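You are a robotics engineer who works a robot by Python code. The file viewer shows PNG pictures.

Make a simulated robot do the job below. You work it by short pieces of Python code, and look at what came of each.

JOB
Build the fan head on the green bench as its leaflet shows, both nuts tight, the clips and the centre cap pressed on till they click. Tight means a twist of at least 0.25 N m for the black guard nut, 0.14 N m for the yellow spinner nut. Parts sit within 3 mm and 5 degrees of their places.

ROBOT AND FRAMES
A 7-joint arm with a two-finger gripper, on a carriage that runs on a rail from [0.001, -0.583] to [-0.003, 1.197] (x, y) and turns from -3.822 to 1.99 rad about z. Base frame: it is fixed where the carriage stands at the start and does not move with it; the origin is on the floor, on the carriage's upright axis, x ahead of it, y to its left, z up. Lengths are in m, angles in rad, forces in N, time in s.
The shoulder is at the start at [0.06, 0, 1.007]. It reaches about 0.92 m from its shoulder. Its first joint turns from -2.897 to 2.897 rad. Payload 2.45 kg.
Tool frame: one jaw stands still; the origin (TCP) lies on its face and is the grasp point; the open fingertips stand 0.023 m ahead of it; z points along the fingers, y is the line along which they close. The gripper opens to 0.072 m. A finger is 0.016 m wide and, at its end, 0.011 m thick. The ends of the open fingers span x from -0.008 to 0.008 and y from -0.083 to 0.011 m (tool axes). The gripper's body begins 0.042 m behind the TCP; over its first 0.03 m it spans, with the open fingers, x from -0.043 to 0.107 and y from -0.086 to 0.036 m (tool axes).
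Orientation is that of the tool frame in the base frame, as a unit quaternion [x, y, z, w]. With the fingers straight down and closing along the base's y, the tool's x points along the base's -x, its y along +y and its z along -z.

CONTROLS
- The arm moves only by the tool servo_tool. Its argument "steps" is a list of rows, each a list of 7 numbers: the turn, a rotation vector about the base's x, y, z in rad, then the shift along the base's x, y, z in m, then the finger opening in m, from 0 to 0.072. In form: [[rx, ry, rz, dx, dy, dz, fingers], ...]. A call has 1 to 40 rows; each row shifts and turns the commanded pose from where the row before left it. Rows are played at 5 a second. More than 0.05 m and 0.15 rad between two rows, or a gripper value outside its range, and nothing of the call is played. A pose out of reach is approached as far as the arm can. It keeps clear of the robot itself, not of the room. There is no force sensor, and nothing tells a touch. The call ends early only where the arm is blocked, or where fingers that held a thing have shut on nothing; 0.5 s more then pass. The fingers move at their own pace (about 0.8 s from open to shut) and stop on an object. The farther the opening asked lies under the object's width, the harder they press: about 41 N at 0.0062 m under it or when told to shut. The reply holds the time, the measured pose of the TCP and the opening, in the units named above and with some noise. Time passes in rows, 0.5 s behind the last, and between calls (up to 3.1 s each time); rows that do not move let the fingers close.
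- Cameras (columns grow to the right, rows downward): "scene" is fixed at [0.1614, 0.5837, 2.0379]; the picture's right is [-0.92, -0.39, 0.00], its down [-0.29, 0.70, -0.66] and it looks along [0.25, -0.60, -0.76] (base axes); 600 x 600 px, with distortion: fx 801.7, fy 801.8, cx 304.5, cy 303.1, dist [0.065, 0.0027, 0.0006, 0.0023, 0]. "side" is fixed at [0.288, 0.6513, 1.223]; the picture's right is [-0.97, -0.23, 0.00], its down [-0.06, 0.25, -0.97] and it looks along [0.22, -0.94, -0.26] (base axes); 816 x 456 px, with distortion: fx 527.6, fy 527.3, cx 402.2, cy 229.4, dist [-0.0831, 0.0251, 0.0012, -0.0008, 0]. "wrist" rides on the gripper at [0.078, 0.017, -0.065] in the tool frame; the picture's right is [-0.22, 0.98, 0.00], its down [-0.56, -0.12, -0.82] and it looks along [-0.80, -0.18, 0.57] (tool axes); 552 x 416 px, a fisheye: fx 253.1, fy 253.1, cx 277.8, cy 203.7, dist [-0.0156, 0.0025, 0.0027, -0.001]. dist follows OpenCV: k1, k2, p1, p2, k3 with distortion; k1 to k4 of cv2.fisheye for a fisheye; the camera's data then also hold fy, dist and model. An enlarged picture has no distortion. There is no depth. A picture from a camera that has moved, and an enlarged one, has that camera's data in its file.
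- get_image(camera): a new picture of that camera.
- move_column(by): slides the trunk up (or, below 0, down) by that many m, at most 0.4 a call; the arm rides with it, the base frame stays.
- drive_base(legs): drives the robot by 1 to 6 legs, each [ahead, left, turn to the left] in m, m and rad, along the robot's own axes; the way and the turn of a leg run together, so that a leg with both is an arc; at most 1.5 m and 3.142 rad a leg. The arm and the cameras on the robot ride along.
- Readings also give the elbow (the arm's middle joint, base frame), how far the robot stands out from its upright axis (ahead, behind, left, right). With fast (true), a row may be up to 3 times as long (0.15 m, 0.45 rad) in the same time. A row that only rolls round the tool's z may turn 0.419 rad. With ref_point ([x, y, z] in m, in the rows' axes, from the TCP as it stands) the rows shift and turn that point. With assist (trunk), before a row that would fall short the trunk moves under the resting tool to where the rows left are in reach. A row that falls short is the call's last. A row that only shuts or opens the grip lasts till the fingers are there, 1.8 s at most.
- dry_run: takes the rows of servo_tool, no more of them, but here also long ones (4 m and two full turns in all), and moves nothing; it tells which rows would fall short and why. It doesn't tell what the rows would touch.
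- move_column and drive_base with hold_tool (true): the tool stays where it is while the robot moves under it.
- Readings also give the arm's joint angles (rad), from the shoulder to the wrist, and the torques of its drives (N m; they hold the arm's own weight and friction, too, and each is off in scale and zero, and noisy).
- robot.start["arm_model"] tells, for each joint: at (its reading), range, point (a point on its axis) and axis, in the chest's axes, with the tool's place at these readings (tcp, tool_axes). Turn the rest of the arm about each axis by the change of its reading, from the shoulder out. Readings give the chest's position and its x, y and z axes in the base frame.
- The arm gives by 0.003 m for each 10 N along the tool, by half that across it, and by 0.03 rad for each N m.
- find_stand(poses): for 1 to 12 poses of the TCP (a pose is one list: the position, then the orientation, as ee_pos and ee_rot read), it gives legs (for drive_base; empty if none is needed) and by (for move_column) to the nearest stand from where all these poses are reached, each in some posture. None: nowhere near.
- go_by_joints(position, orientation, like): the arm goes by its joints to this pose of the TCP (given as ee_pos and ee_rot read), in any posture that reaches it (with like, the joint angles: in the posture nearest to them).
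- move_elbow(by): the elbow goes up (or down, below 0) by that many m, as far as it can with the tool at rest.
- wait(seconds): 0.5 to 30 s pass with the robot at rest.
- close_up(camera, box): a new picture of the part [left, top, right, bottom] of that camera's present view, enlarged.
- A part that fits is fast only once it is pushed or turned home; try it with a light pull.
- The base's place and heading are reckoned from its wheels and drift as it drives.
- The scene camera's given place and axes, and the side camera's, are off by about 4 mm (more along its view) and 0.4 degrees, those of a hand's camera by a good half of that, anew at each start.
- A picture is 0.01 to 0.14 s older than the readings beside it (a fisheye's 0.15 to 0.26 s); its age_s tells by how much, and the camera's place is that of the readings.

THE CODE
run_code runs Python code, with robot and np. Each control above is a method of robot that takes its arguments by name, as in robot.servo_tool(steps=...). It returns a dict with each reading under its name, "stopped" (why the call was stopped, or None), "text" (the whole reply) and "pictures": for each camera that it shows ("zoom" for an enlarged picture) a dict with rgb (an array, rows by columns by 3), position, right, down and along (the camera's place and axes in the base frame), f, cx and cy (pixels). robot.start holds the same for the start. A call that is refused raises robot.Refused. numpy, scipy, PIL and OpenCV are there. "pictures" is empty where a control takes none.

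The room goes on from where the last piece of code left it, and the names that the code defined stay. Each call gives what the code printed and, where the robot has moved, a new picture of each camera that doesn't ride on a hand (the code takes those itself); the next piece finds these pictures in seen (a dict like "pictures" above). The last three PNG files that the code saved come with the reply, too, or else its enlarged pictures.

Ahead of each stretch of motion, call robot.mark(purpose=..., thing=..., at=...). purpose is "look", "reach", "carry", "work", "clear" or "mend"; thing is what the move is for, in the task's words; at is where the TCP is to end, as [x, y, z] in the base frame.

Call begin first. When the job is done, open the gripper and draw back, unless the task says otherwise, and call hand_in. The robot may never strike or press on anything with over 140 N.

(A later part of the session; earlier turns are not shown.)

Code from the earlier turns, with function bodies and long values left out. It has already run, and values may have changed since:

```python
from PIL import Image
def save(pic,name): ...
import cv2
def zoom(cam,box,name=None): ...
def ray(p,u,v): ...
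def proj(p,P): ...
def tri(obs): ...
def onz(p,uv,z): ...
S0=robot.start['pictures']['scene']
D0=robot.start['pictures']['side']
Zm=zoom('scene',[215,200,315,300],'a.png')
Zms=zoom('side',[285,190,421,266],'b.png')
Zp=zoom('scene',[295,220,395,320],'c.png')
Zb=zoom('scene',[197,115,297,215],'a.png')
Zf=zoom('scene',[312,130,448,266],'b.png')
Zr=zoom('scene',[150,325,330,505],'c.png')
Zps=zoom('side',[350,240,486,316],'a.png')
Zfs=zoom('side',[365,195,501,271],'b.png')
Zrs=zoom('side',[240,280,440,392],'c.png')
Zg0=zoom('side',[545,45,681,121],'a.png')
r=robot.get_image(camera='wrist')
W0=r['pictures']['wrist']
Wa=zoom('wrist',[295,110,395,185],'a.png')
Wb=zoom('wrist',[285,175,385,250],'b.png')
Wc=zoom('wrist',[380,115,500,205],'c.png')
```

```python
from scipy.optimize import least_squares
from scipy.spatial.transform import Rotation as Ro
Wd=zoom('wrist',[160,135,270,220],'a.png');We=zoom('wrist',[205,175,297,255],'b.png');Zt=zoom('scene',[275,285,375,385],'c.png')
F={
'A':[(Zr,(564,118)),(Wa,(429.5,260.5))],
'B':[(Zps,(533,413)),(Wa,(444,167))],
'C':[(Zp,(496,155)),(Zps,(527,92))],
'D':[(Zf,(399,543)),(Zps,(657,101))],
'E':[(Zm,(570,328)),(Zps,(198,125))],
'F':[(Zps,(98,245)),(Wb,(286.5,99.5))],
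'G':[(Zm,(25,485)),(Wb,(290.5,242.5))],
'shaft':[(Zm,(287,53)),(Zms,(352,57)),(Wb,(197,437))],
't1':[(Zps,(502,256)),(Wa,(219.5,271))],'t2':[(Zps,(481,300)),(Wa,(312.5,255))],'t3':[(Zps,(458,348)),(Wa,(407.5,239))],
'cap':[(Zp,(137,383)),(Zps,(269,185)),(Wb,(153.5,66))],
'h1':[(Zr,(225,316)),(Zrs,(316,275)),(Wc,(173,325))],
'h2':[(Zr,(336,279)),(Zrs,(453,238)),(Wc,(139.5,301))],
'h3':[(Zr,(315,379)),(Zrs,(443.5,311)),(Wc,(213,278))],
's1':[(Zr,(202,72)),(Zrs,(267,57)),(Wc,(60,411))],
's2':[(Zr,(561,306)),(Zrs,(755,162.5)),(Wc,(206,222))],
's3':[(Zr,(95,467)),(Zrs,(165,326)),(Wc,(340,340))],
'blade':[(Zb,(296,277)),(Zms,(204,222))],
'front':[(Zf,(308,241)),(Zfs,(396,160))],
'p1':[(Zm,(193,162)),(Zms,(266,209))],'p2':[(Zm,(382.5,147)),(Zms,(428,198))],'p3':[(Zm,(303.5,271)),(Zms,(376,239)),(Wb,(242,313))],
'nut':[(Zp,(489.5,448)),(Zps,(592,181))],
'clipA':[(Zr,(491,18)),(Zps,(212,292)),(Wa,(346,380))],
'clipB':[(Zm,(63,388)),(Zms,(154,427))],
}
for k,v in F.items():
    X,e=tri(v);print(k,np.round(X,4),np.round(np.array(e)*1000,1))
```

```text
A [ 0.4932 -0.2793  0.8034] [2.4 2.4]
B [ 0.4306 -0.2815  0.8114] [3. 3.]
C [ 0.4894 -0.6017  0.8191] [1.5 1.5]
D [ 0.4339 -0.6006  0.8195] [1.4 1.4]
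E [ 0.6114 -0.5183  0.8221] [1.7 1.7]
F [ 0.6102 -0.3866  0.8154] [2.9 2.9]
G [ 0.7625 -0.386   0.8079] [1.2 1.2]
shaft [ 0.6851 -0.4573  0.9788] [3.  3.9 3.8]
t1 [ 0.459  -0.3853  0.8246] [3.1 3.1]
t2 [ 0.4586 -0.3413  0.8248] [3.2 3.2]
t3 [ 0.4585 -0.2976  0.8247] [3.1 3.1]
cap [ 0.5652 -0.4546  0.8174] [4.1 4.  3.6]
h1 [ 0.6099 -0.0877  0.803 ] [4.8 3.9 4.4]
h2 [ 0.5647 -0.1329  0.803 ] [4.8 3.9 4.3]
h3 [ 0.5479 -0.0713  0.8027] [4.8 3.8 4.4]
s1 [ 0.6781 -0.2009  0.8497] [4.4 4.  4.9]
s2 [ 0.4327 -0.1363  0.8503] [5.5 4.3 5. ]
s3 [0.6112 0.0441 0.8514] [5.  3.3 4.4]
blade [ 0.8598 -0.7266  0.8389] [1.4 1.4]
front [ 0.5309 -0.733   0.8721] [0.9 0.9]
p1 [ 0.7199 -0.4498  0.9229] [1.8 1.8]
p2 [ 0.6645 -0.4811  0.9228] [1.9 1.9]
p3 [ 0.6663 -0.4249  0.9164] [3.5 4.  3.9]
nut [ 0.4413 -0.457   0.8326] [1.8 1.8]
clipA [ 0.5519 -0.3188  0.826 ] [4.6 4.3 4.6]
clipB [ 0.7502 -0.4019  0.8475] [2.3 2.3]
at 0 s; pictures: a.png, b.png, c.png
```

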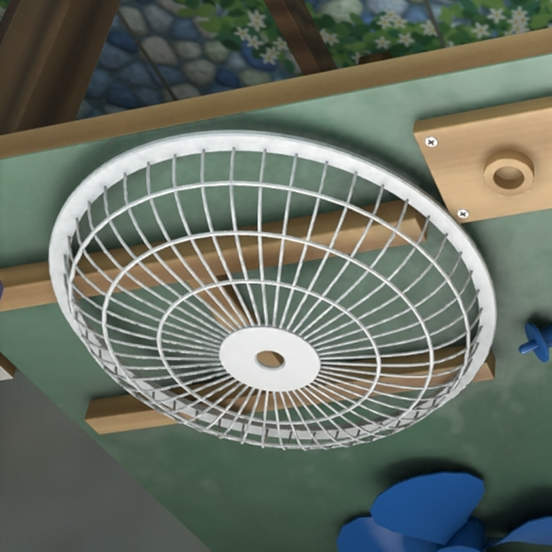

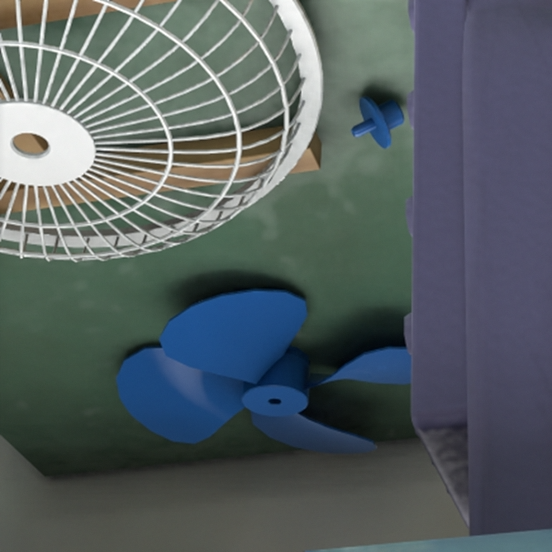

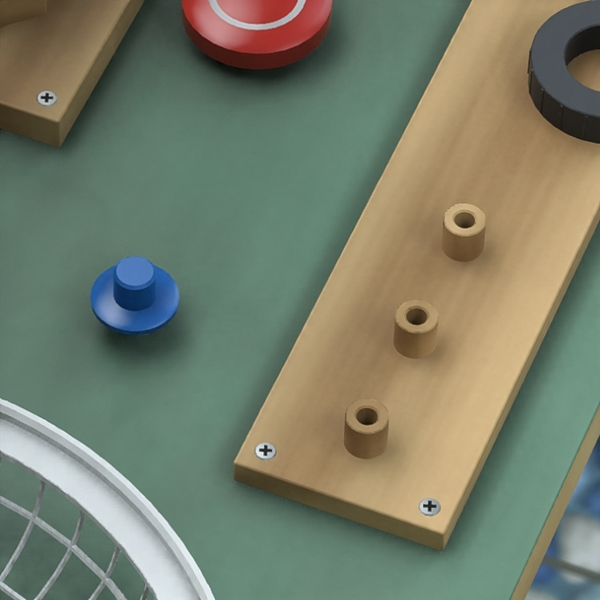

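```python
F['A']=[(Zt,(265.5,451)),(Wa,(429.5,260.5))]
F['B'].append((Zt,(429.5,506.5)))
F['C'].append((Wd,(462.5,214)));F['D'].append((Wd,(431,142)))
F['F'].append((Zt,(46.5,97.5)))
F['t1'].append((Zt,(464,219)));F['t2'].append((Zt,(416.5,315.5)));F['t3'].append((Zt,(366.5,415.5)))
F['blade'].append((We,(274.5,401)));F['front'].append((We,(30.5,144.5)))
F['clipA'][0]=(Zt,(134.5,271.5))
def camname(p):
    if np.allclose(p['position'],S0['position']): return 'scene'
    if np.allclose(p['position'],D0['position']): return 'side'
    return 'wrist'
def Rcam(p):
    R=np.stack([p['right'],p['down'],p['along']],1); U,_,Vt=np.linalg.svd(R); return U@Vt
def corr(p,c):
    R=Rcam(p); q=dict(p); q['position']=np.array(p['position'])+R@c[3:6]
    R2=R@Ro.from_rotvec(c[:3]).as_matrix(); q['right'],q['down'],q['along']=R2.T; return q
CAL={'scene':np.zeros(6),'side':np.zeros(6),'wrist':np.zeros(6)}
def C(p): return corr(p,CAL[camname(p)])
LEVEL=[['A','B','C','D'],['E','F','G'],['t1','t2','t3'],['h1','h2','h3'],['s1','s2','s3'],['p1','p2','p3']]
R0=Ro.from_quat([0,1,0,0]).as_matrix(); p0=np.array([0.1165,-0.4598,1.2145])
KNOWN=[(Zg0,(409,371),p0+R0@np.array([0,0.011,0.023]),0.001)]
def bundle(verbose=True):
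    names=list(F); X0=np.array([tri([(C(p),uv) for p,uv in F[k]])[0] for k in names])
    cn=['scene','side','wrist']
    pre={k:[(camname(p),Rcam(p),np.array(p['position']),Rcam(p).T@ray(p,*uv)[1],p['f']) for p,uv in F[k]] for k in names}
    prk=[(camname(p),Rcam(p),np.array(p['position']),Rcam(p).T@ray(p,*uv)[1],X,s) for p,uv,X,s in KNOWN]
    def res(x):
        c={n:x[6*i:6*i+6] for i,n in enumerate(cn)}; Rc={n:Ro.from_rotvec(c[n][:3]).as_matrix() for n in cn}
        X=dict(zip(names,x[18:].reshape(-1,3))); r=[]
        for n in cn:
            s=0.6 if n=='wrist' else 1
            r+=list(c[n][:3]/(0.006*s))+list(c[n][3:]/(np.array([0.004,0.004,0.007])*s))
        for k in names:
            for n,R,o,d,f in pre[k]:
                v=Rc[n].T@(R.T@(X[k]-o)-c[n][3:]); r+=list((v[:2]/v[2]-d[:2]/d[2])*f/0.7)
        for n,R,o,d,P,s in prk:
            v=Rc[n].T@(R.T@(P-o)-c[n][3:]); r+=list((v[:2]-d[:2]/d[2]*v[2])/s)
        for g in LEVEL:
            zs=np.array([X[k][2] for k in g]); r+=list((zs-zs.mean())/0.0002)
        return np.array(r)
    s=least_squares(res,np.r_[np.concatenate([CAL[n] for n in cn]),X0.ravel()],loss='soft_l1',x_scale=0.001,f_scale=2)
    for i,n in enumerate(cn): CAL[n]=s.x[6*i:6*i+6]
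    X=dict(zip(names,s.x[18:].reshape(-1,3)))
    cov=np.linalg.inv(s.jac.T@s.jac); sd=np.sqrt(np.diag(cov))[18:].reshape(-1,3)
    if verbose:
        for n in cn: print(n,np.round(np.degrees(CAL[n][:3]),2),np.round(CAL[n][3:]*1000,1))
        for i,k in enumerate(names): print(k,np.round(X[k],4),np.round(sd[i]*1000,1),[np.round(proj(C(p),X[k])[0]-uv,1).tolist() for p,uv in F[k]])
    return X
X=bundle()
```

```text
scene [ 0.33  0.19 -0.22] [ 4.1  6.1 -1.1]
side [-0.02  0.17  0.14] [0.6 1.5 0.6]
wrist [ 0.04 -0.19  0.14] [-0.5  2.9 -2.5]
A [ 0.4855 -0.2824  0.8113] [1.8 2.6 2. ] [[-0.2, -0.2], [0.1, -0.8]]
B [ 0.4297 -0.2823  0.8113] [1.6 2.5 2. ] [[0.5, -0.2], [0.0, -0.1], [-0.4, 0.0]]
C [ 0.4864 -0.6195  0.8113] [1.9 3.2 2. ] [[0.2, -0.2], [-0.2, -0.1], [0.3, -0.6]]
D [ 0.4303 -0.6193  0.8113] [1.8 3.2 2. ] [[0.3, -0.5], [-0.0, -0.1], [0.4, -0.4]]
E [ 0.6092 -0.533   0.8154] [2.3 3.2 2.1] [[-0.2, -0.0], [0.5, -0.1]]
F [ 0.6089 -0.3889  0.8155] [2.2 2.9 2.1] [[-0.0, 0.0], [-0.1, -0.2], [0.1, 0.1]]
G [ 0.753  -0.3888  0.8154] [2.8 3.1 2.1] [[0.0, -0.6], [0.7, -0.7]]
shaft [ 0.6805 -0.4609  0.9804] [2.4 3.  1.6] [[0.2, 0.6], [0.1, 0.0], [-0.4, 1.1]]
t1 [ 0.4579 -0.3868  0.8246] [1.7 2.7 1.9] [[0.2, -0.2], [0.0, 0.5], [0.3, 0.3]]
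t2 [ 0.4576 -0.3427  0.8246] [1.7 2.6 1.9] [[0.3, 0.2], [-0.1, 0.6], [0.2, 0.2]]
t3 [ 0.4576 -0.2986  0.8246] [1.7 2.6 1.9] [[0.1, 0.3], [0.2, 0.3], [0.3, -0.1]]
cap [ 0.5608 -0.458   0.819 ] [2.1 2.9 2. ] [[-0.5, 0.2], [0.4, -0.5], [-0.2, -0.5]]
h1 [ 0.606  -0.0911  0.8042] [2.3 2.8 2.1] [[-0.0, -0.2], [0.1, 0.2], [0.0, -0.4]]
h2 [ 0.5608 -0.1362  0.8041] [2.1 2.7 2.1] [[-0.0, 0.1], [0.0, -0.1], [-0.1, -0.4]]
h3 [ 0.5441 -0.0744  0.8041] [2.1 2.7 2.1] [[-0.6, -0.2], [0.4, -0.2], [0.3, -0.4]]
s1 [ 0.6739 -0.2042  0.8516] [2.5 2.9 1.9] [[0.1, 0.1], [0.2, -0.2], [0.3, 1.0]]
s2 [ 0.4289 -0.1393  0.8517] [1.6 2.5 1.9] [[1.2, 0.4], [-0.6, 0.0], [-0.0, 0.3]]
s3 [0.6076 0.0406 0.8517] [2.3 2.9 1.9] [[-0.2, 0.5], [0.0, -0.3], [-0.7, -1.1]]
blade [ 0.8592 -0.7423  0.8335] [3.5 4.1 2.2] [[-0.0, 0.2], [0.1, -0.3], [-0.1, -0.1]]
front [ 0.5282 -0.7522  0.8651] [2.2 3.7 1.9] [[-0.2, -0.1], [0.4, 0.0], [0.1, 0.1]]
p1 [ 0.7178 -0.4612  0.9182] [2.6 3.1 1.8] [[0.1, -0.1], [0.1, 0.4]]
p2 [ 0.6621 -0.4931  0.9181] [2.4 3.1 1.8] [[0.4, 0.1], [-0.2, -0.3]]
p3 [ 0.6617 -0.4284  0.9181] [2.4 2.9 1.8] [[0.3, 0.3], [0.0, -0.0], [-0.1, 0.8]]
nut [ 0.4377 -0.4722  0.8251] [1.7 2.9 2. ] [[0.3, 0.1], [-0.1, -0.1]]
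clipA [ 0.5476 -0.3218  0.8276] [2.  2.7 2. ] [[0.4, -0.4], [0.2, 0.7], [0.5, 0.8]]
clipB [ 0.7482 -0.4127  0.8425] [2.8 3.1 2.1] [[0.2, 0.0], [-0.1, -0.0]]
at 0 s; pictures: none, as the robot has not moved
```

```python
def base_pic(cam):
    return {'scene':S0,'side':D0}.get(cam) or robot.get_image(camera='wrist')['pictures']['wrist']
def zat(cam,P,mag=6,name=None):
    b=base_pic(cam); u,v=proj(C(b),P)[0]; h,w=b['rgb'].shape[:2]
    bw,bh=w/mag,h/mag
    if cam=='wrist': bw=bh=h/mag
    l=np.clip(u-bw/2,0,w-bw);t=np.clip(v-bh/2,0,h-bh)
    return zoom(cam,[round(l),round(t),round(l+bw),round(t+bh)],name)
def circ(c,r,n=(0,0,1),N=120,a0=0,a1=360):
    n=np.array(n,float);n/=np.linalg.norm(n);a=np.array([1.,0,0]) if abs(n[0])<0.9 else np.array([0,1.,0]);a=a-n*(a@n);a/=np.linalg.norm(a);b=np.cross(n,a)
    t=np.radians(np.linspace(a0,a1,N,endpoint=False));return np.array(c)+r*(np.outer(np.cos(t),a)+np.outer(np.sin(t),b))
COL=[(255,0,0),(0,255,0),(255,255,0),(0,255,255),(255,0,255),(255,128,0),(255,255,255)]
def view(p,centre=None,half=100,s=4,curves=(),gain=1.0,grid=20,cal=True):
    q=C(p) if cal else p
    if centre is None: u,v=p['rgb'].shape[1]/2,p['rgb'].shape[0]/2
    elif len(centre)==3: u,v=proj(q,centre)[0]
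    else: u,v=centre
    hx,hy=(half,half) if np.isscalar(half) else half
    l,t=int(round(u-hx)),int(round(v-hy))
    M=np.array([[s,0,-l*s],[0,s,-t*s]],float)
    im=cv2.warpAffine(p['rgb'],M,(int(2*hx*s),int(2*hy*s)),flags=cv2.INTER_CUBIC)
    im=np.clip(im.astype(float)*gain,0,255).astype(np.uint8)
    if grid:
        for x in range((l//grid+1)*grid,l+2*hx,grid):
            X_=int((x-l)*s);cv2.line(im,(X_,0),(X_,7),(255,255,0),1);cv2.putText(im,str(x),(X_-12,18),0,0.38,(255,255,0),1)
        for y in range((t//grid+1)*grid,t+2*hy,grid):
            Y_=int((y-t)*s);cv2.line(im,(0,Y_),(7,Y_),(255,255,0),1);cv2.putText(im,str(y),(9,Y_+4),0,0.38,(255,255,0),1)
    for i,cu in enumerate(curves):
        for a,b in proj(q,cu):
            if abs(a)<5000 and abs(b)<5000: cv2.circle(im,(int(round((a-l)*s)),int(round((b-t)*s))),1,COL[i%len(COL)],-1)
    return im
def show(ims,name):
    if not isinstance(ims,(list,tuple)): ims=[ims]
    h=max(i.shape[0] for i in ims)
    Image.fromarray(np.hstack([np.pad(i,((0,h-i.shape[0]),(0,4),(0,0))) for i in ims])).save(name)
RC=(X['s1']+X['s2']+X['s3'])/3;print(RC,[np.linalg.norm(X[k]-RC) for k in ('s1','s2','s3')],(X['h1']+X['h2']+X['h3'])/3)
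Q1=zat('scene',X['s2']);Q2=zat('side',X['s2']);Q3=zat('wrist',X['s2'],mag=10)
print(Q3['f'])
show(view(Q1,X['s2'],(160,120),3.5),'a.png');show(view(Q2,X['s2']+[0.015,0.02,0],(200,130),3),'b.png');show(view(Q3,X['s2'],(160,120),3.5),'c.png')
```

```text
[ 0.57011344 -0.10096385  0.85168511] [np.float64(0.14635339649139015), np.float64(0.1463283246217266), np.float64(0.14640682951811396)] [ 0.5702961  -0.10055021  0.80411986]
1791.4
at 0 s; pictures: a.png, b.png, c.png
```

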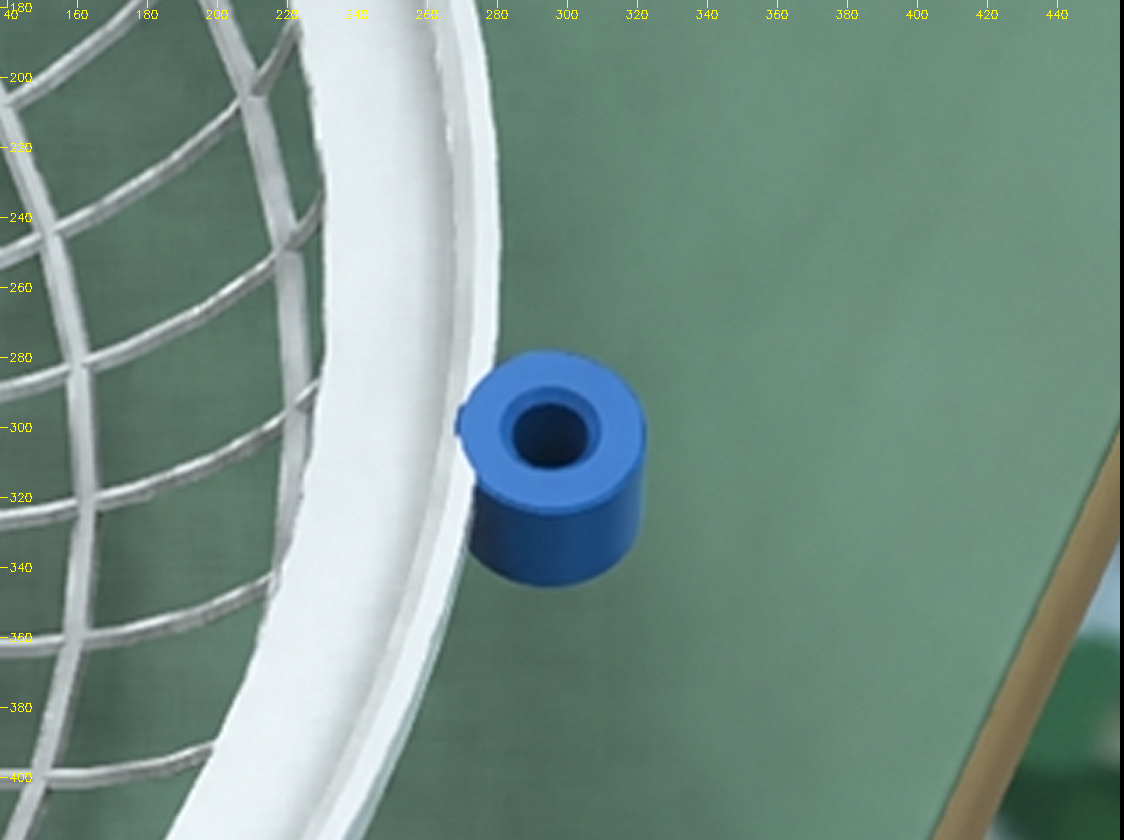

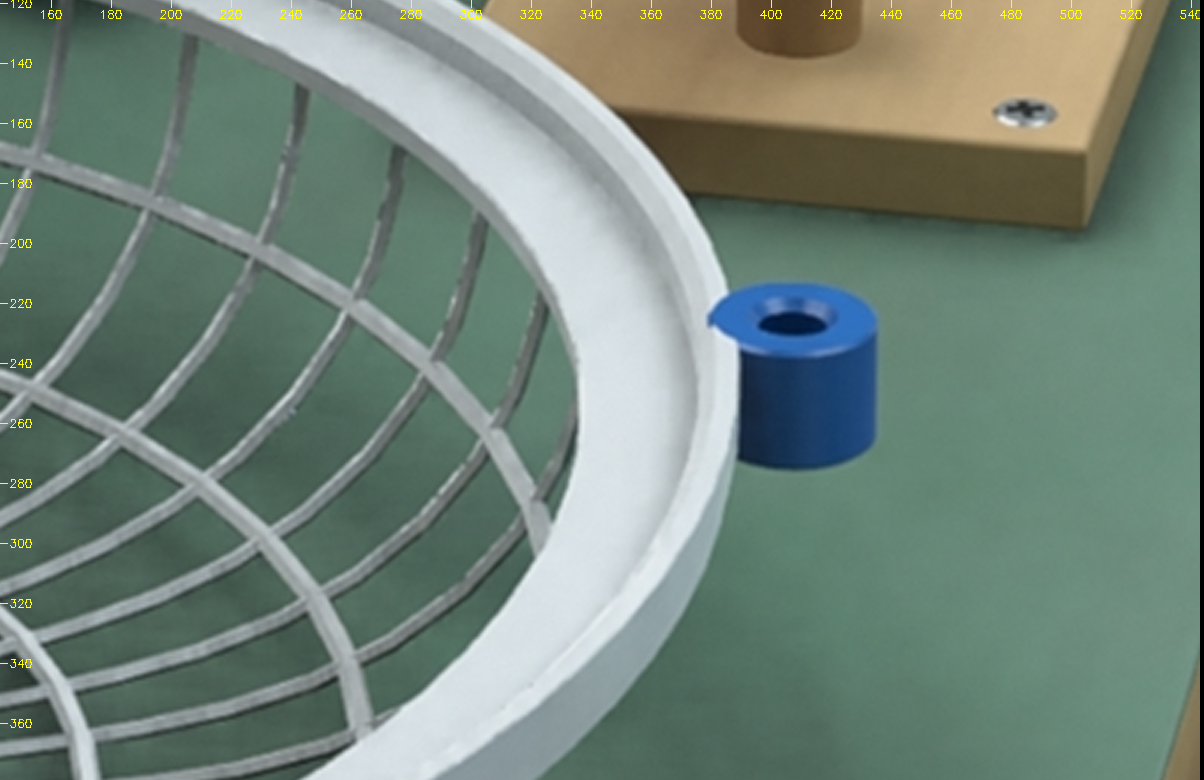

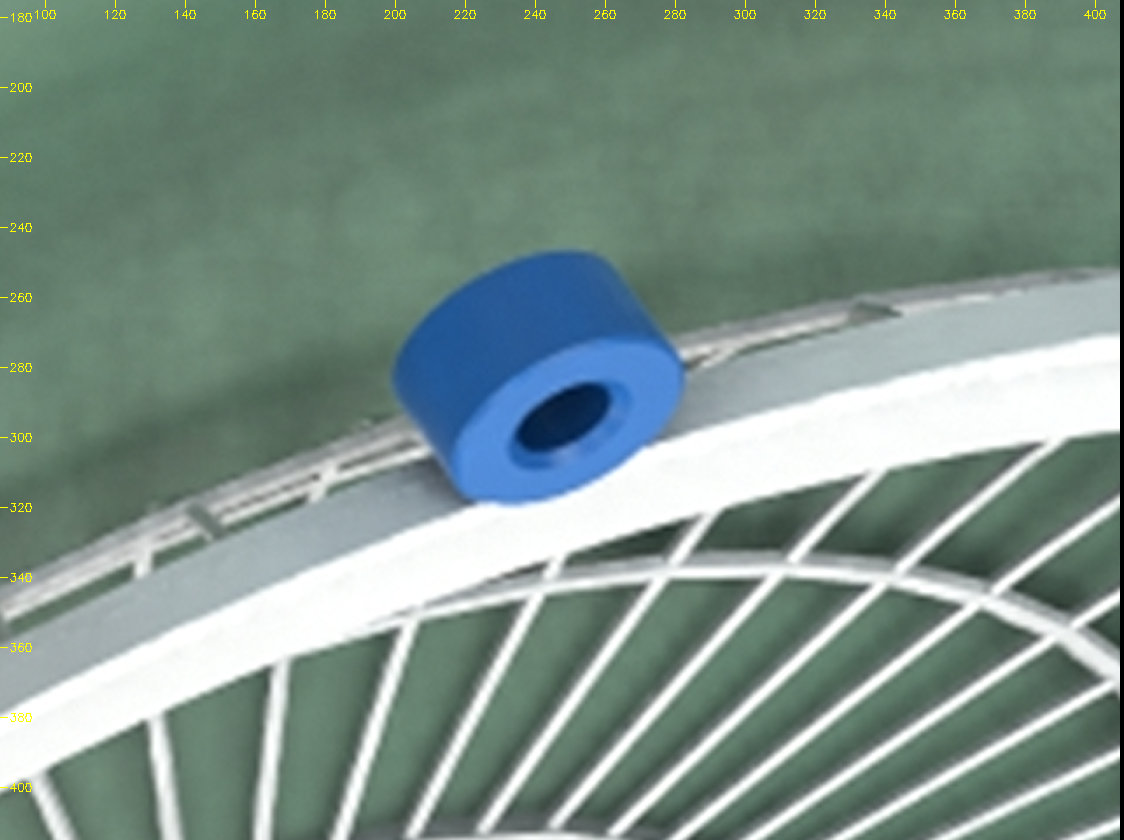

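```python
def rz(axis,obs,z0):
    def res(x): return [np.linalg.norm(onz(C(p),uv,x[1])[:2]-axis[:2])-x[0] for p,uv in obs]
    s=least_squares(res,[0.1,z0]);return np.round(s.x,4),np.round(s.fun*1000,1)
RA=np.array([0.5702,-0.1008,0])
print('flange inner top',rz(RA,[(Q1,(231,260)),(Q1,(187,416)),(Q1,(224,182)),(Q2,(336,255)),(Q2,(246,382)),(Q2,(246,145)),(Q3,(400,299))],0.847))
print('lip outer top',rz(RA,[(Q1,(281,245)),(Q1,(274,180)),(Q2,(340,145)),(Q2,(380,200)),(Q3,(400,272)),(Q3,(100,373))],0.85))
print('lip inner top',rz(RA,[(Q1,(274,245)),(Q2,(340,150)),(Q2,(381,245)),(Q2,(290,121))],0.85))
print('ring3',rz(RA,[(Q1,(221,250)),(Q1,(210,203)),(Q2,(153,173)),(Q2,(261,219)),(Q2,(322,290))],0.83))
print('ring2',rz(RA,[(Q1,(161,282)),(Q1,(153,399)),(Q2,(152,248)),(Q2,(233,299)),(Q2,(264,361))],0.81))
def ring(A,r,z,N=240): return circ([A[0],A[1],z],r,N=N)
Q4=zat('side',[0.57,-0.225,0.84]);Q5=zat('side',[0.57,0.03,0.84]);Q6=zat('scene',[0.58,-0.2,0.84])
cs=[ring(RA,0.1255,0.846),ring(RA,0.141,0.8515),ring(RA,0.141,0.843)]
show(view(Q4,[0.57,-0.225,0.84],(200,100),3,cs),'a.png');show(view(Q5,[0.57,0.03,0.84],(300,150),2,cs),'b.png');show(view(Q6,[0.58,-0.2,0.84],(200,160),3,cs),'c.png')
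```

```text
flange inner top (array([0.1257, 0.8454]), array([-0.1,  0.1,  0.5, -0. ,  0.4, -0.2, -0.8]))
lip outer top (array([0.1406, 0.8523]), array([-0.3, -0.5,  0.8, -0.4,  0.3,  0.2]))
lip inner top (array([0.1383, 0.8524]), array([-0.2,  1.3, -0.2, -0.9]))
ring3 (array([0.1237, 0.8251]), array([-0. , -0.1, -0.3,  0.5, -0.1]))
ring2 (array([0.1059, 0.8102]), array([-0.3,  0.5,  0.2, -0.1, -0.3]))
at 0 s; pictures: a.png, b.png, c.png
```

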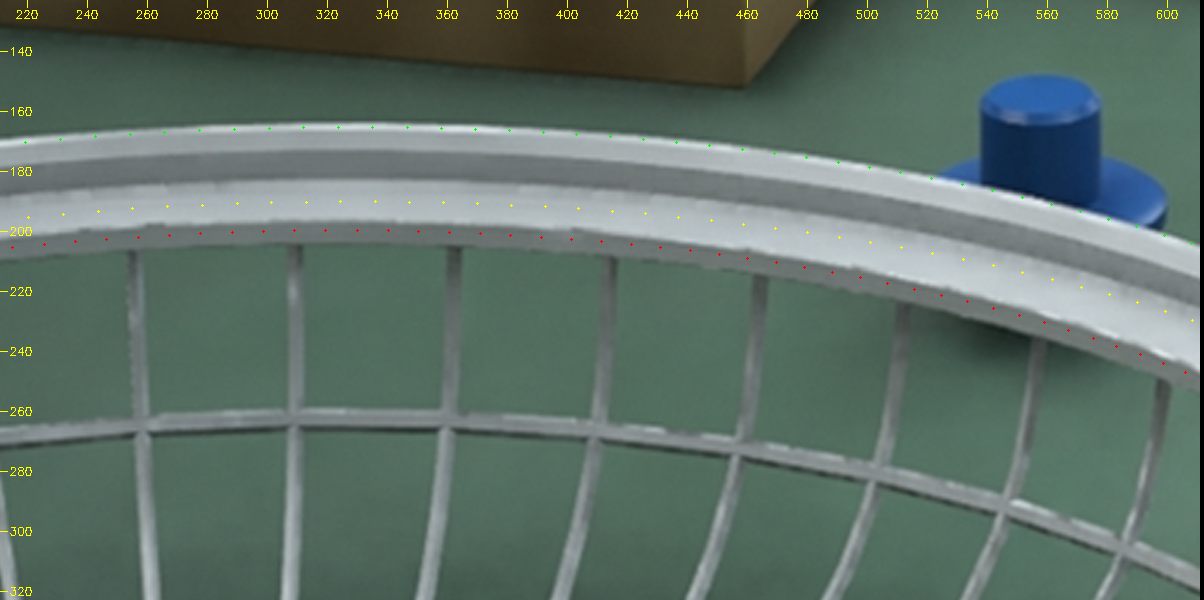

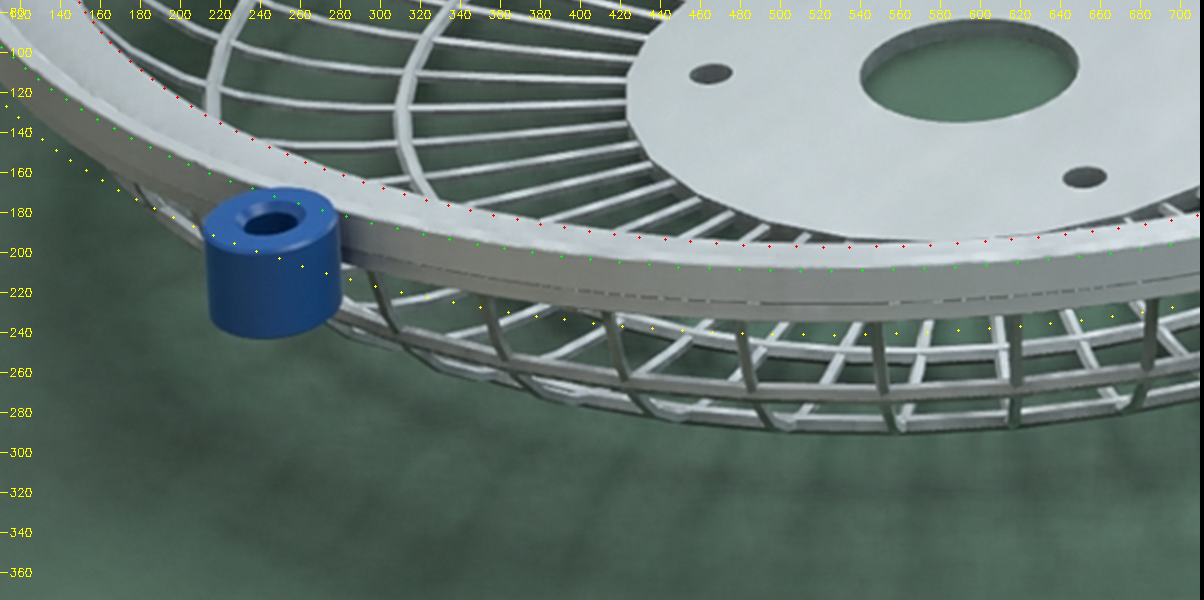

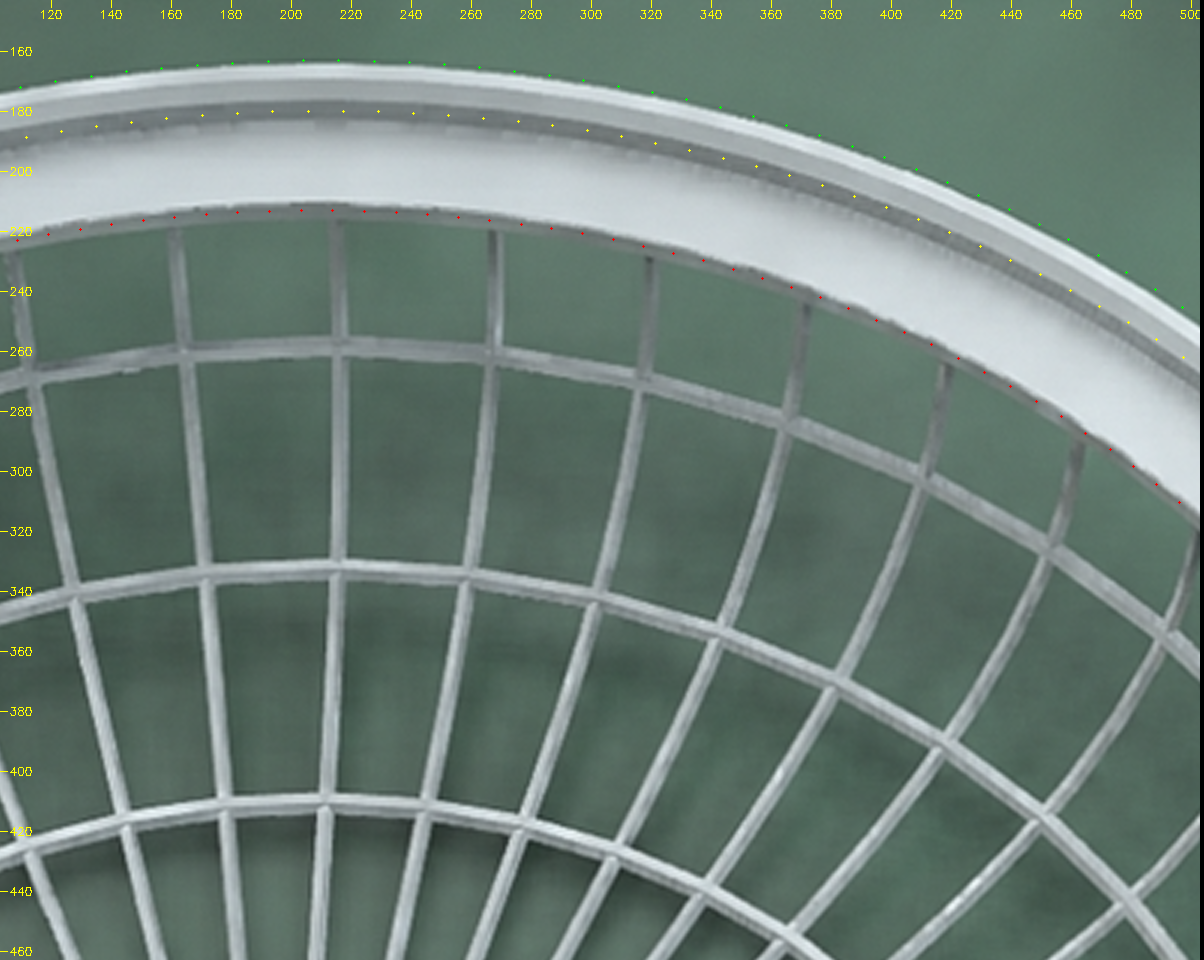

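```python
FA=X['front'].copy()
Q7=zat('side',FA);Q8=zat('scene',FA+[0,0.06,-0.01]);Q9=zat('wrist',FA,mag=10);Q10=zat('wrist',FA+[-0.11,0.06,-0.035],mag=10)
show([view(Q7,FA,(100,60),5)],'a.png');show(view(Q8,None,(300,200),2),'b.png');show([view(Q9,FA,(150,150),2.2),view(Q10,None,(220,220),1.5)],'c.png')
```

```text
at 0 s; pictures: a.png, b.png, c.png
```

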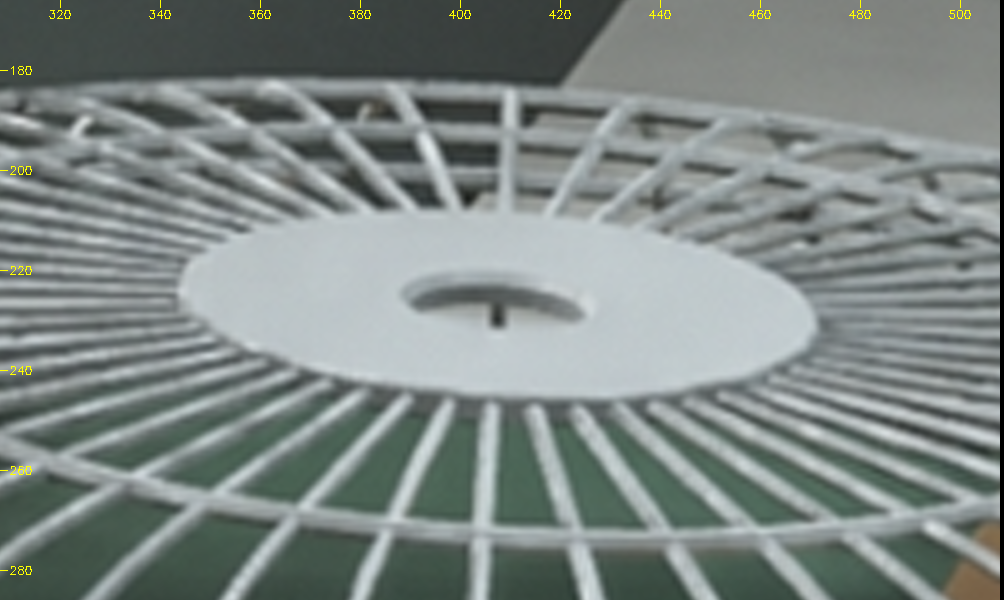

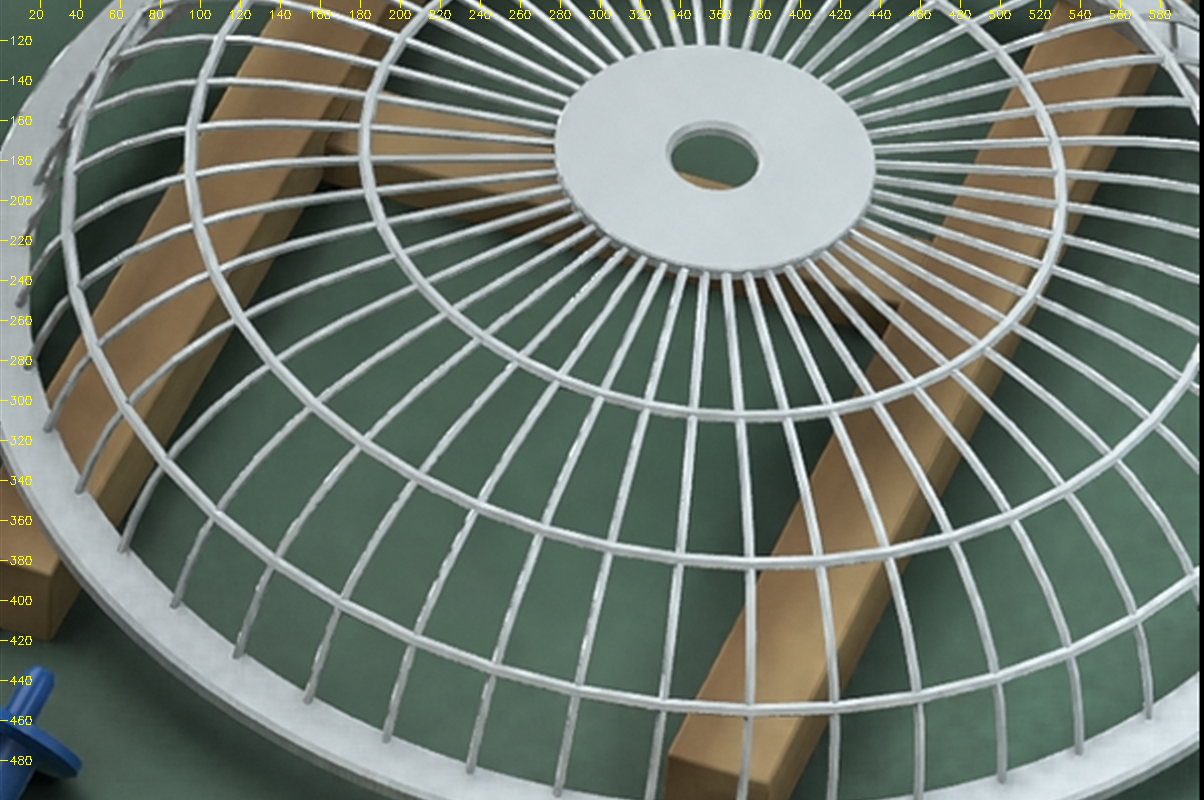

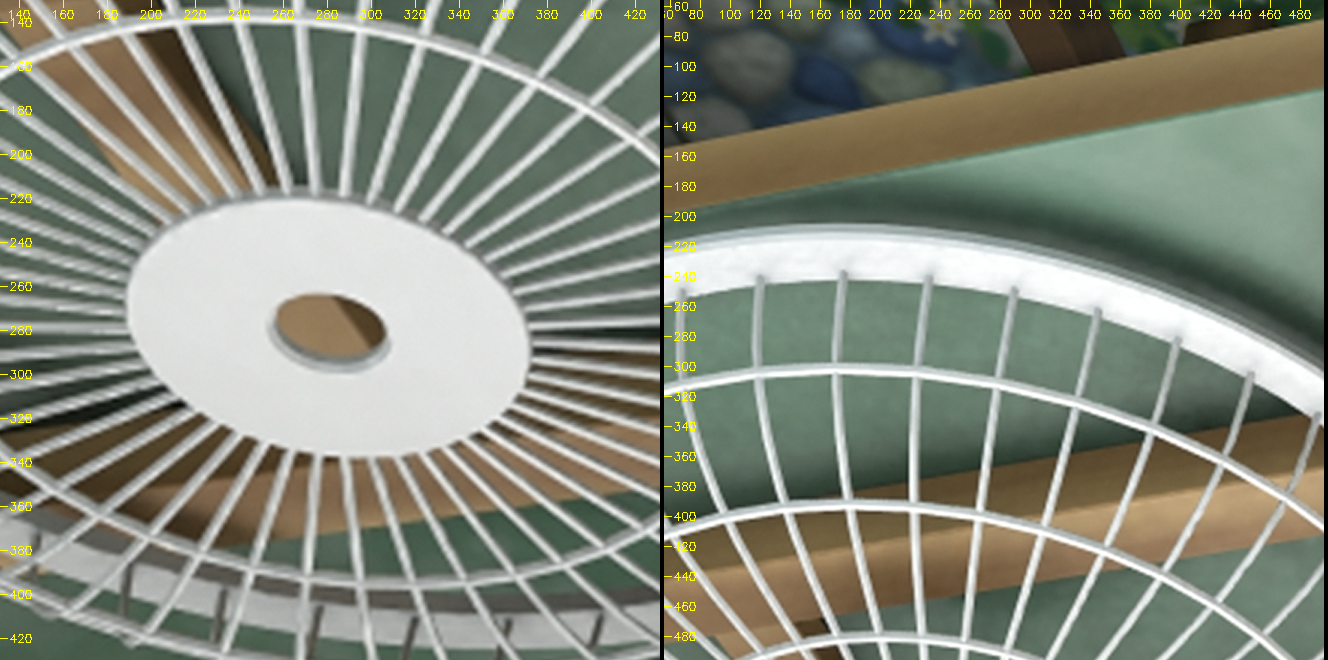

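```python
print('hub',rz(FA,[(Q7,(344,225)),(Q7,(472,231)),(Q7,(408,246)),(Q7,(408,208)),(Q8,(277,178)),(Q8,(437,180)),(Q8,(357,122)),(Q9,(189,268)),(Q9,(373,290))],0.865))
print('ring1',rz(FA,[(Q8,(371,307)),(Q8,(183,180)),(Q8,(529,187)),(Q7,(404,273)),(Q9,(296,143)),(Q9,(300,395))],0.86))
print('ring2',rz(FA,[(Q8,(376,382)),(Q8,(95,186)),(Q8,(576,410)),(Q10,(179,393)),(Q10,(388,443))],0.86))
print('ring3',rz(FA,[(Q8,(375,455)),(Q8,(34,215)),(Q8,(568,406)),(Q10,(171,303)),(Q10,(430,363))],0.85))
print('foot',rz(FA,[(Q8,(279,497)),(Q8,(24,315)),(Q8,(574,459)),(Q10,(175,237)),(Q10,(447,305))],0.82))
print('inner top',rz(FA,[(Q8,(260,490)),(Q8,(50,355)),(Q8,(557,464)),(Q10,(200,243)),(Q10,(420,299))],0.82))
print('outer top',rz(FA,[(Q8,(150,470)),(Q8,(20,358)),(Q10,(175,215)),(Q10,(420,262)),(Zfs,(103,244)),(Zfs,(681,268))],0.82))
print('outer bot',rz(FA,[(Q8,(150,477)),(Q8,(20,366)),(Q10,(175,206)),(Q10,(420,252)),(Zfs,(400,355))],0.82))
Q11=zat('side',FA+[0,0.12,-0.035])
cs=[ring(FA,0.136,0.8245),ring(FA,0.136,0.8205),ring(FA,0.125,0.8245)]
show(view(Q11,FA+[-0.02,0.08,-0.035],(320,120),2,cs),'a.png');show(view(Zf,None,(300,300),2,cs),'b.png');show(view(Q10,None,(220,150),2.5,cs),'c.png')
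for uv in [(120,241),(175,237),(233,240),(290,248),(345,262),(398,282),(447,305)]:
    P=onz(C(Q10),uv,0.8245)-FA;print(np.degrees(np.arctan2(P[1],P[0])),np.linalg.norm(P[:2]))
print(onz(C(Q10),(60,196),0.8012),onz(C(Q10),(494,115),0.8012),onz(C(Zfs),(710,191),0.8012),onz(C(Wc),(522,86),0.8012),onz(C(Zms),(133,162),0.8012))
```

```text
hub (array([0.0318, 0.8648]), array([-1.7, -1.2,  5.1,  4.5, -1.6, -2.5,  0.9, -1.9, -1.7]))
ring1 (array([0.0681, 0.8611]), array([-1.3, -3.3, -4.3,  3.2, -1. ,  6.7]))
ring2 (array([0.1044, 0.853 ]), array([-6.6, -7. , 28.7, -7.1, -8. ]))
ring3 (array([0.1195, 0.8379]), array([ 0.3,  0.3, -1.2, -0.2,  0.8]))
foot (array([0.1255, 0.8172]), array([-0.9, -0.2,  0.1,  0.7,  0.3]))
inner top (array([0.1222, 0.8158]), array([-0.5, -0.4,  0.7,  0.6, -0.4]))
outer top (array([0.137 , 0.8208]), array([-1.4, -1.9,  0.9,  3.3,  2.1, -3. ]))
outer bot (array([0.1331, 0.8117]), array([-2.5, -0.3,  0.2,  2.7, -0.1]))
172.497579485706 0.1317455589887657
165.32214158145834 0.13278481003755624
158.11022356925702 0.13322656516093515
151.09233546071465 0.13370371287872104
144.18285272348456 0.13361180830811423
137.11891206267853 0.1329075116718193
130.09411707821633 0.13245139345096288
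[ 0.3955826  -0.75862112  0.8012    ] [ 0.39612391 -0.62083622  0.8012    ] [ 0.39731825 -0.97353805  0.8012    ] [0.39444771 0.08099818 0.8012    ] [ 0.99742976 -0.97693201  0.8012    ]
at 0 s; pictures: a.png, b.png, c.png
```

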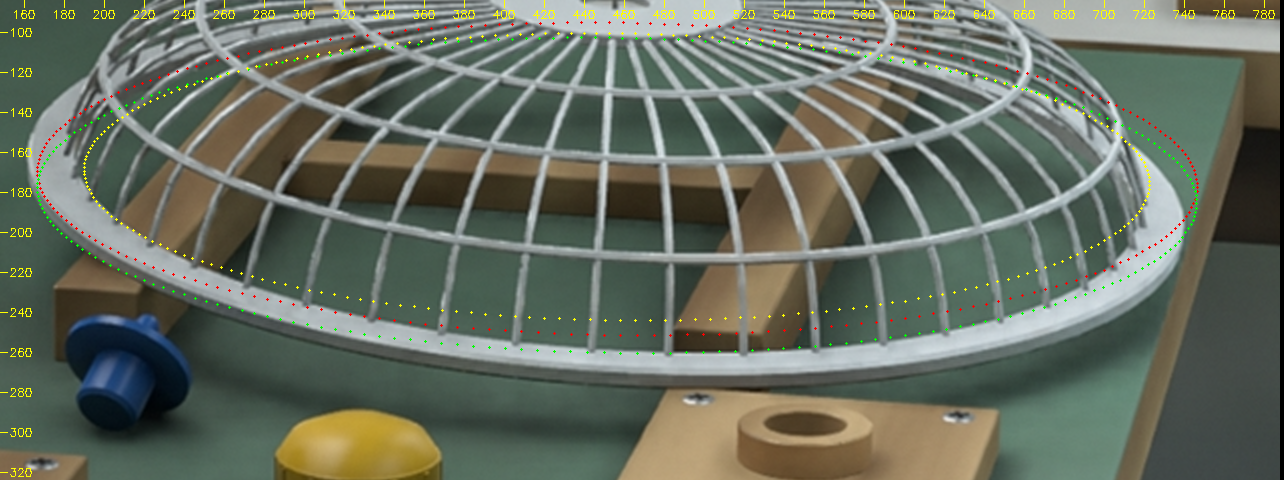

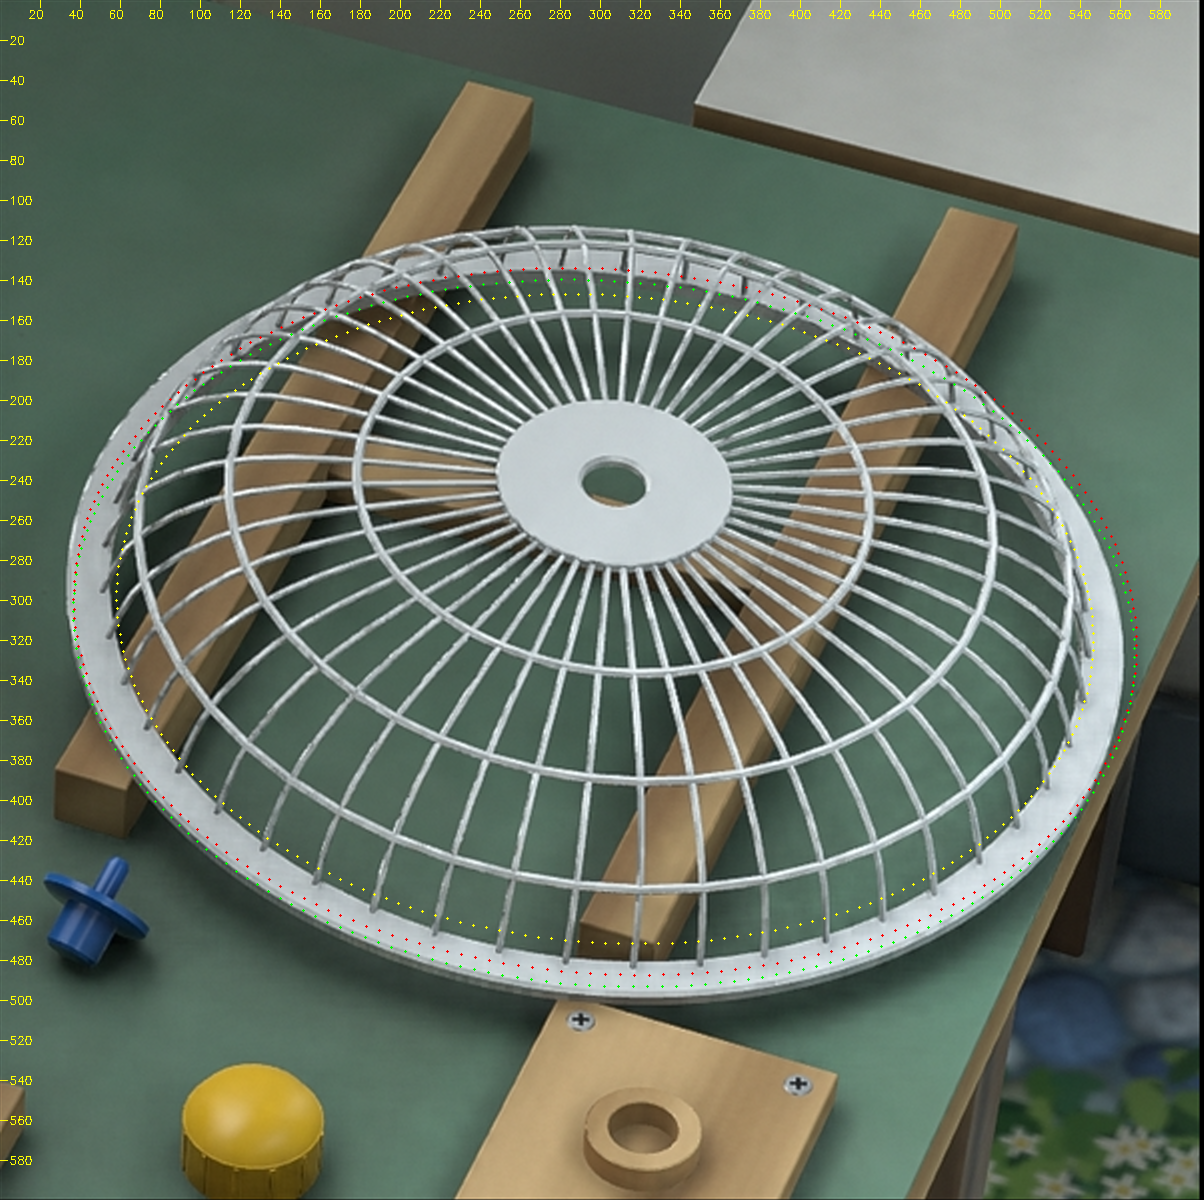

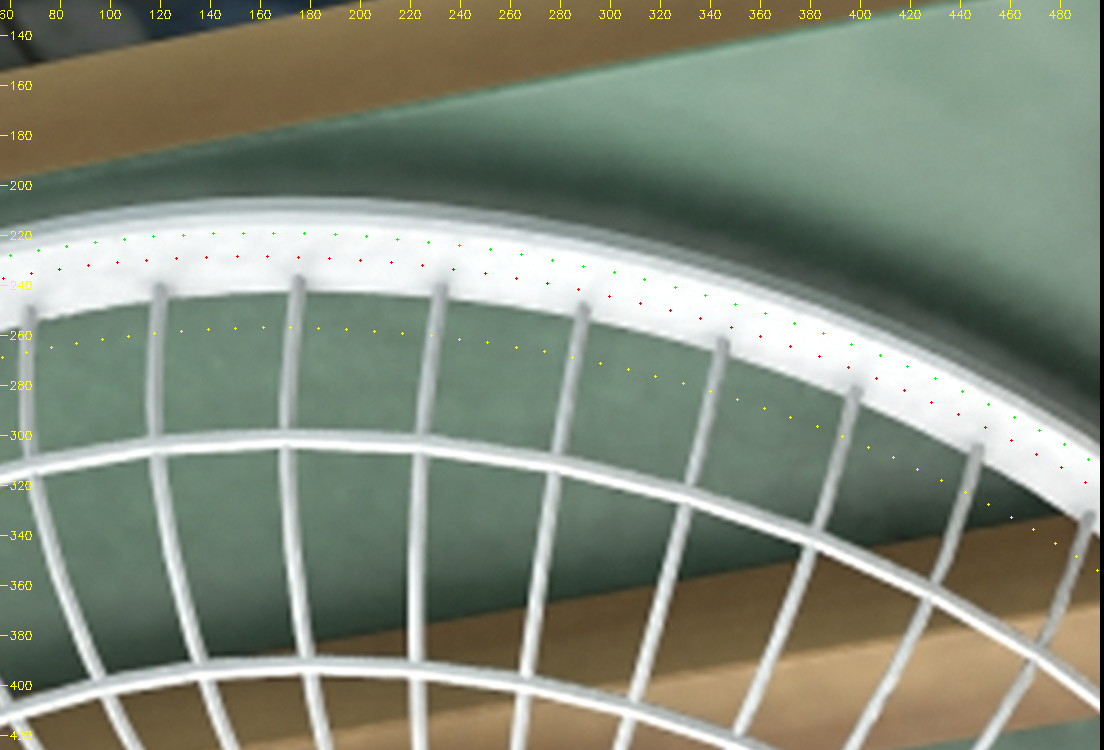

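```python
def nvec(a,b): n=np.array([a,b,1.]);return n/np.linalg.norm(n)
def pdist(q,c,r,n,uv):
    P=proj(q,circ(c,r,n,N=360));d=np.linalg.norm(P-uv,axis=1);i=d.argmin();t=P[(i+1)%360]-P[i-1];t/=np.linalg.norm(t);e=np.array(uv)-P[i];return t[0]*e[1]-t[1]*e[0]
FG={'hub':[(Q7,(344,225)),(Q7,(472,231)),(Q7,(408,246)),(Q7,(408,208)),(Q8,(277,178)),(Q8,(437,180)),(Q8,(357,122)),(Q9,(189,268)),(Q9,(373,290))],
'ring1':[(Q8,(371,307)),(Q8,(183,180)),(Q8,(529,187)),(Q7,(404,273)),(Q9,(296,143)),(Q9,(300,395)),(Zf,(298,157))],
'ring2':[(Q8,(376,382)),(Q8,(95,186)),(Q10,(179,393)),(Q10,(388,443)),(Zf,(497,270)),(Q11,(485,164))],
'ring3':[(Q8,(375,455)),(Q8,(34,215)),(Q8,(568,406)),(Q10,(171,303)),(Q10,(430,363)),(Q11,(483,213))],
'foot':[(Q8,(279,497)),(Q8,(24,315)),(Q8,(574,459)),(Q10,(175,237)),(Q10,(447,305)),(Q11,(483,261)),(Q11,(182,161))],
'inner':[(Q8,(260,490)),(Q8,(50,355)),(Q8,(557,464)),(Q10,(200,243)),(Q10,(420,299)),(Zf,(290,135))],
'otop':[(Q8,(150,470)),(Q8,(20,358)),(Q10,(175,215)),(Q10,(420,268)),(Zfs,(103,244)),(Zfs,(681,268)),(Zf,(33.5,290)),(Zf,(562,330)),(Q11,(500,271))],
'obot':[(Q8,(150,477)),(Q8,(20,366)),(Q10,(175,206)),(Q10,(420,260)),(Zfs,(400,355)),(Q11,(500,278)),(Zf,(330,500))]}
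ks=list(FG);init={'hub':(0.03,0),'ring1':(0.065,-0.004),'ring2':(0.097,-0.012),'ring3':(0.119,-0.025),'foot':(0.127,-0.04),'inner':(0.125,-0.04),'otop':(0.136,-0.04),'obot':(0.136,-0.044)}
def res(x):
    c=x[:3];n=nvec(*x[3:5]);r=list((c-X['front'])/0.0003)
    pr=dict(zip(ks,x[5:].reshape(-1,2)))
    for k in ks:
        for p,uv in FG[k]: r.append(pdist(C(p),c+n*pr[k][1],pr[k][0],n,uv))
    r+=[pr['hub'][1]*1e4,(pr['foot'][1]-pr['inner'][1])*3e3,(pr['otop'][1]-pr['inner'][1])*3e3,(pr['otop'][0]-pr['obot'][0])*3e3]
    return r
s=least_squares(res,np.r_[X['front'],0,0,np.ravel([init[k] for k in ks])],x_scale=0.001,loss='soft_l1')
FC=s.x[:3];FN=nvec(*s.x[3:5]);FPR=dict(zip(ks,s.x[5:].reshape(-1,2)));print(FC,FN,np.degrees(np.arccos(FN[2])));print({k:np.round(v,4) for k,v in FPR.items()});print(np.round(s.fun,1))
cs=[circ(FC+FN*h,r,FN,240) for r,h in FPR.values()]
show(view(Q11,FA+[-0.02,0.08,-0.035],(320,120),2,cs),'a.png')
def onplane(p,uv,c,n):
    o,d=ray(p,*uv);return o+d*((c-o)@n)/(d@n)
for uv in [(120,241),(175,237),(233,240),(290,248),(345,262),(398,282),(447,305)]:
    P=onplane(C(Q10),uv,FC+FN*FPR['foot'][1],FN)-(FC+FN*FPR['foot'][1]);print(np.degrees(np.arctan2(P[1],P[0])),np.linalg.norm(P[:2]))
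print('rail',tri([(C(Zf),(27.5,384)),(C(Q11),(175,227))]),tri([(C(Zf),(62.5,392)),(C(Q11),(217,229))]),tri([(C(Zf),(290.5,461)),(C(Q11),(485,248))]))
for uv in [(234,41),(266,49),(475,104),(509,112),(327,470)]: print(onz(C(Zf),uv,0.8182))
Q12=zat('side',X['blade']);Q13=zat('wrist',X['blade'],mag=10)
show([view(Q12,X['blade']-[0,0,0.015],(100,70),4,gain=2.2),view(Q13,X['blade']-[0,0,0.015],(90,90),3,gain=2)],'b.png');show(view(Zb,X['blade']-[0,0,0.015],(110,100),5,gain=2.2),'c.png')
```

```text
[ 0.52861876 -0.7522543   0.86495477] [-0.05481883  0.04187717  0.99761776] 3.9556372910394506
{'hub': array([ 0.0299, -0.    ]), 'ring1': array([ 0.0646, -0.0022]), 'ring2': array([ 0.097 , -0.0071]), 'ring3': array([ 0.1188, -0.0224]), 'foot': array([ 0.1269, -0.0419]), 'inner': array([ 0.1252, -0.0419]), 'otop': array([ 0.1358, -0.0418]), 'obot': array([ 0.1357, -0.0458])}
[ 1.3 -0.2 -0.6 -0.   0.7  1.  -0.3  0.  -0.5  0.4 -0.4  0.1  0.1  0.3
 -0.6  0.6 -0.3  1.4 -0.6  1.1  0.1  0.1 -2.8  0.1  0.2  0.4  0.  -1.4
 -0.3  1.2 -0.3 -0.6 -0.6  0.7  1.8  0.1 -0.8 -0.6  0.3 -0.2  0.6  0.6
 -2.4 -0.4 -0.7  0.7 -0.4 -1.2  0.6  1.1  0.3  0.2  2.  -1.2  0.8  0.6
 -1.7  1.1  0.5 -1.9 -0.2  0.   0.3  0.5]
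173.93912902037525 0.1271136110615042
166.43849269694968 0.1273158719802886
158.79502904150644 0.1271348886321735
151.28852410779984 0.1272479512022415
143.86655965096358 0.12708644841094657
136.28601910841434 0.12661601191162103
128.7928329854954 0.12664465026694857
rail (array([ 0.63635945, -0.64507301,  0.81890804]), [5.4713289175879664e-06, 5.471328917453657e-06]) (array([ 0.6176925 , -0.64666774,  0.81878809]), [0.00028779596922855986, 0.0002877959692285941]) (array([ 0.49601865, -0.64491247,  0.81857602]), [5.344018977918914e-05, 5.344018977930552e-05])
[ 0.63720498 -0.95058497  0.8182    ]
[ 0.61840268 -0.95083784  0.8182    ]
[ 0.49700488 -0.95016801  0.8182    ]
[ 0.47786123 -0.9508484   0.8182    ]
[ 0.47739645 -0.64635155  0.8182    ]
at 0 s; pictures: a.png, b.png, c.png
```

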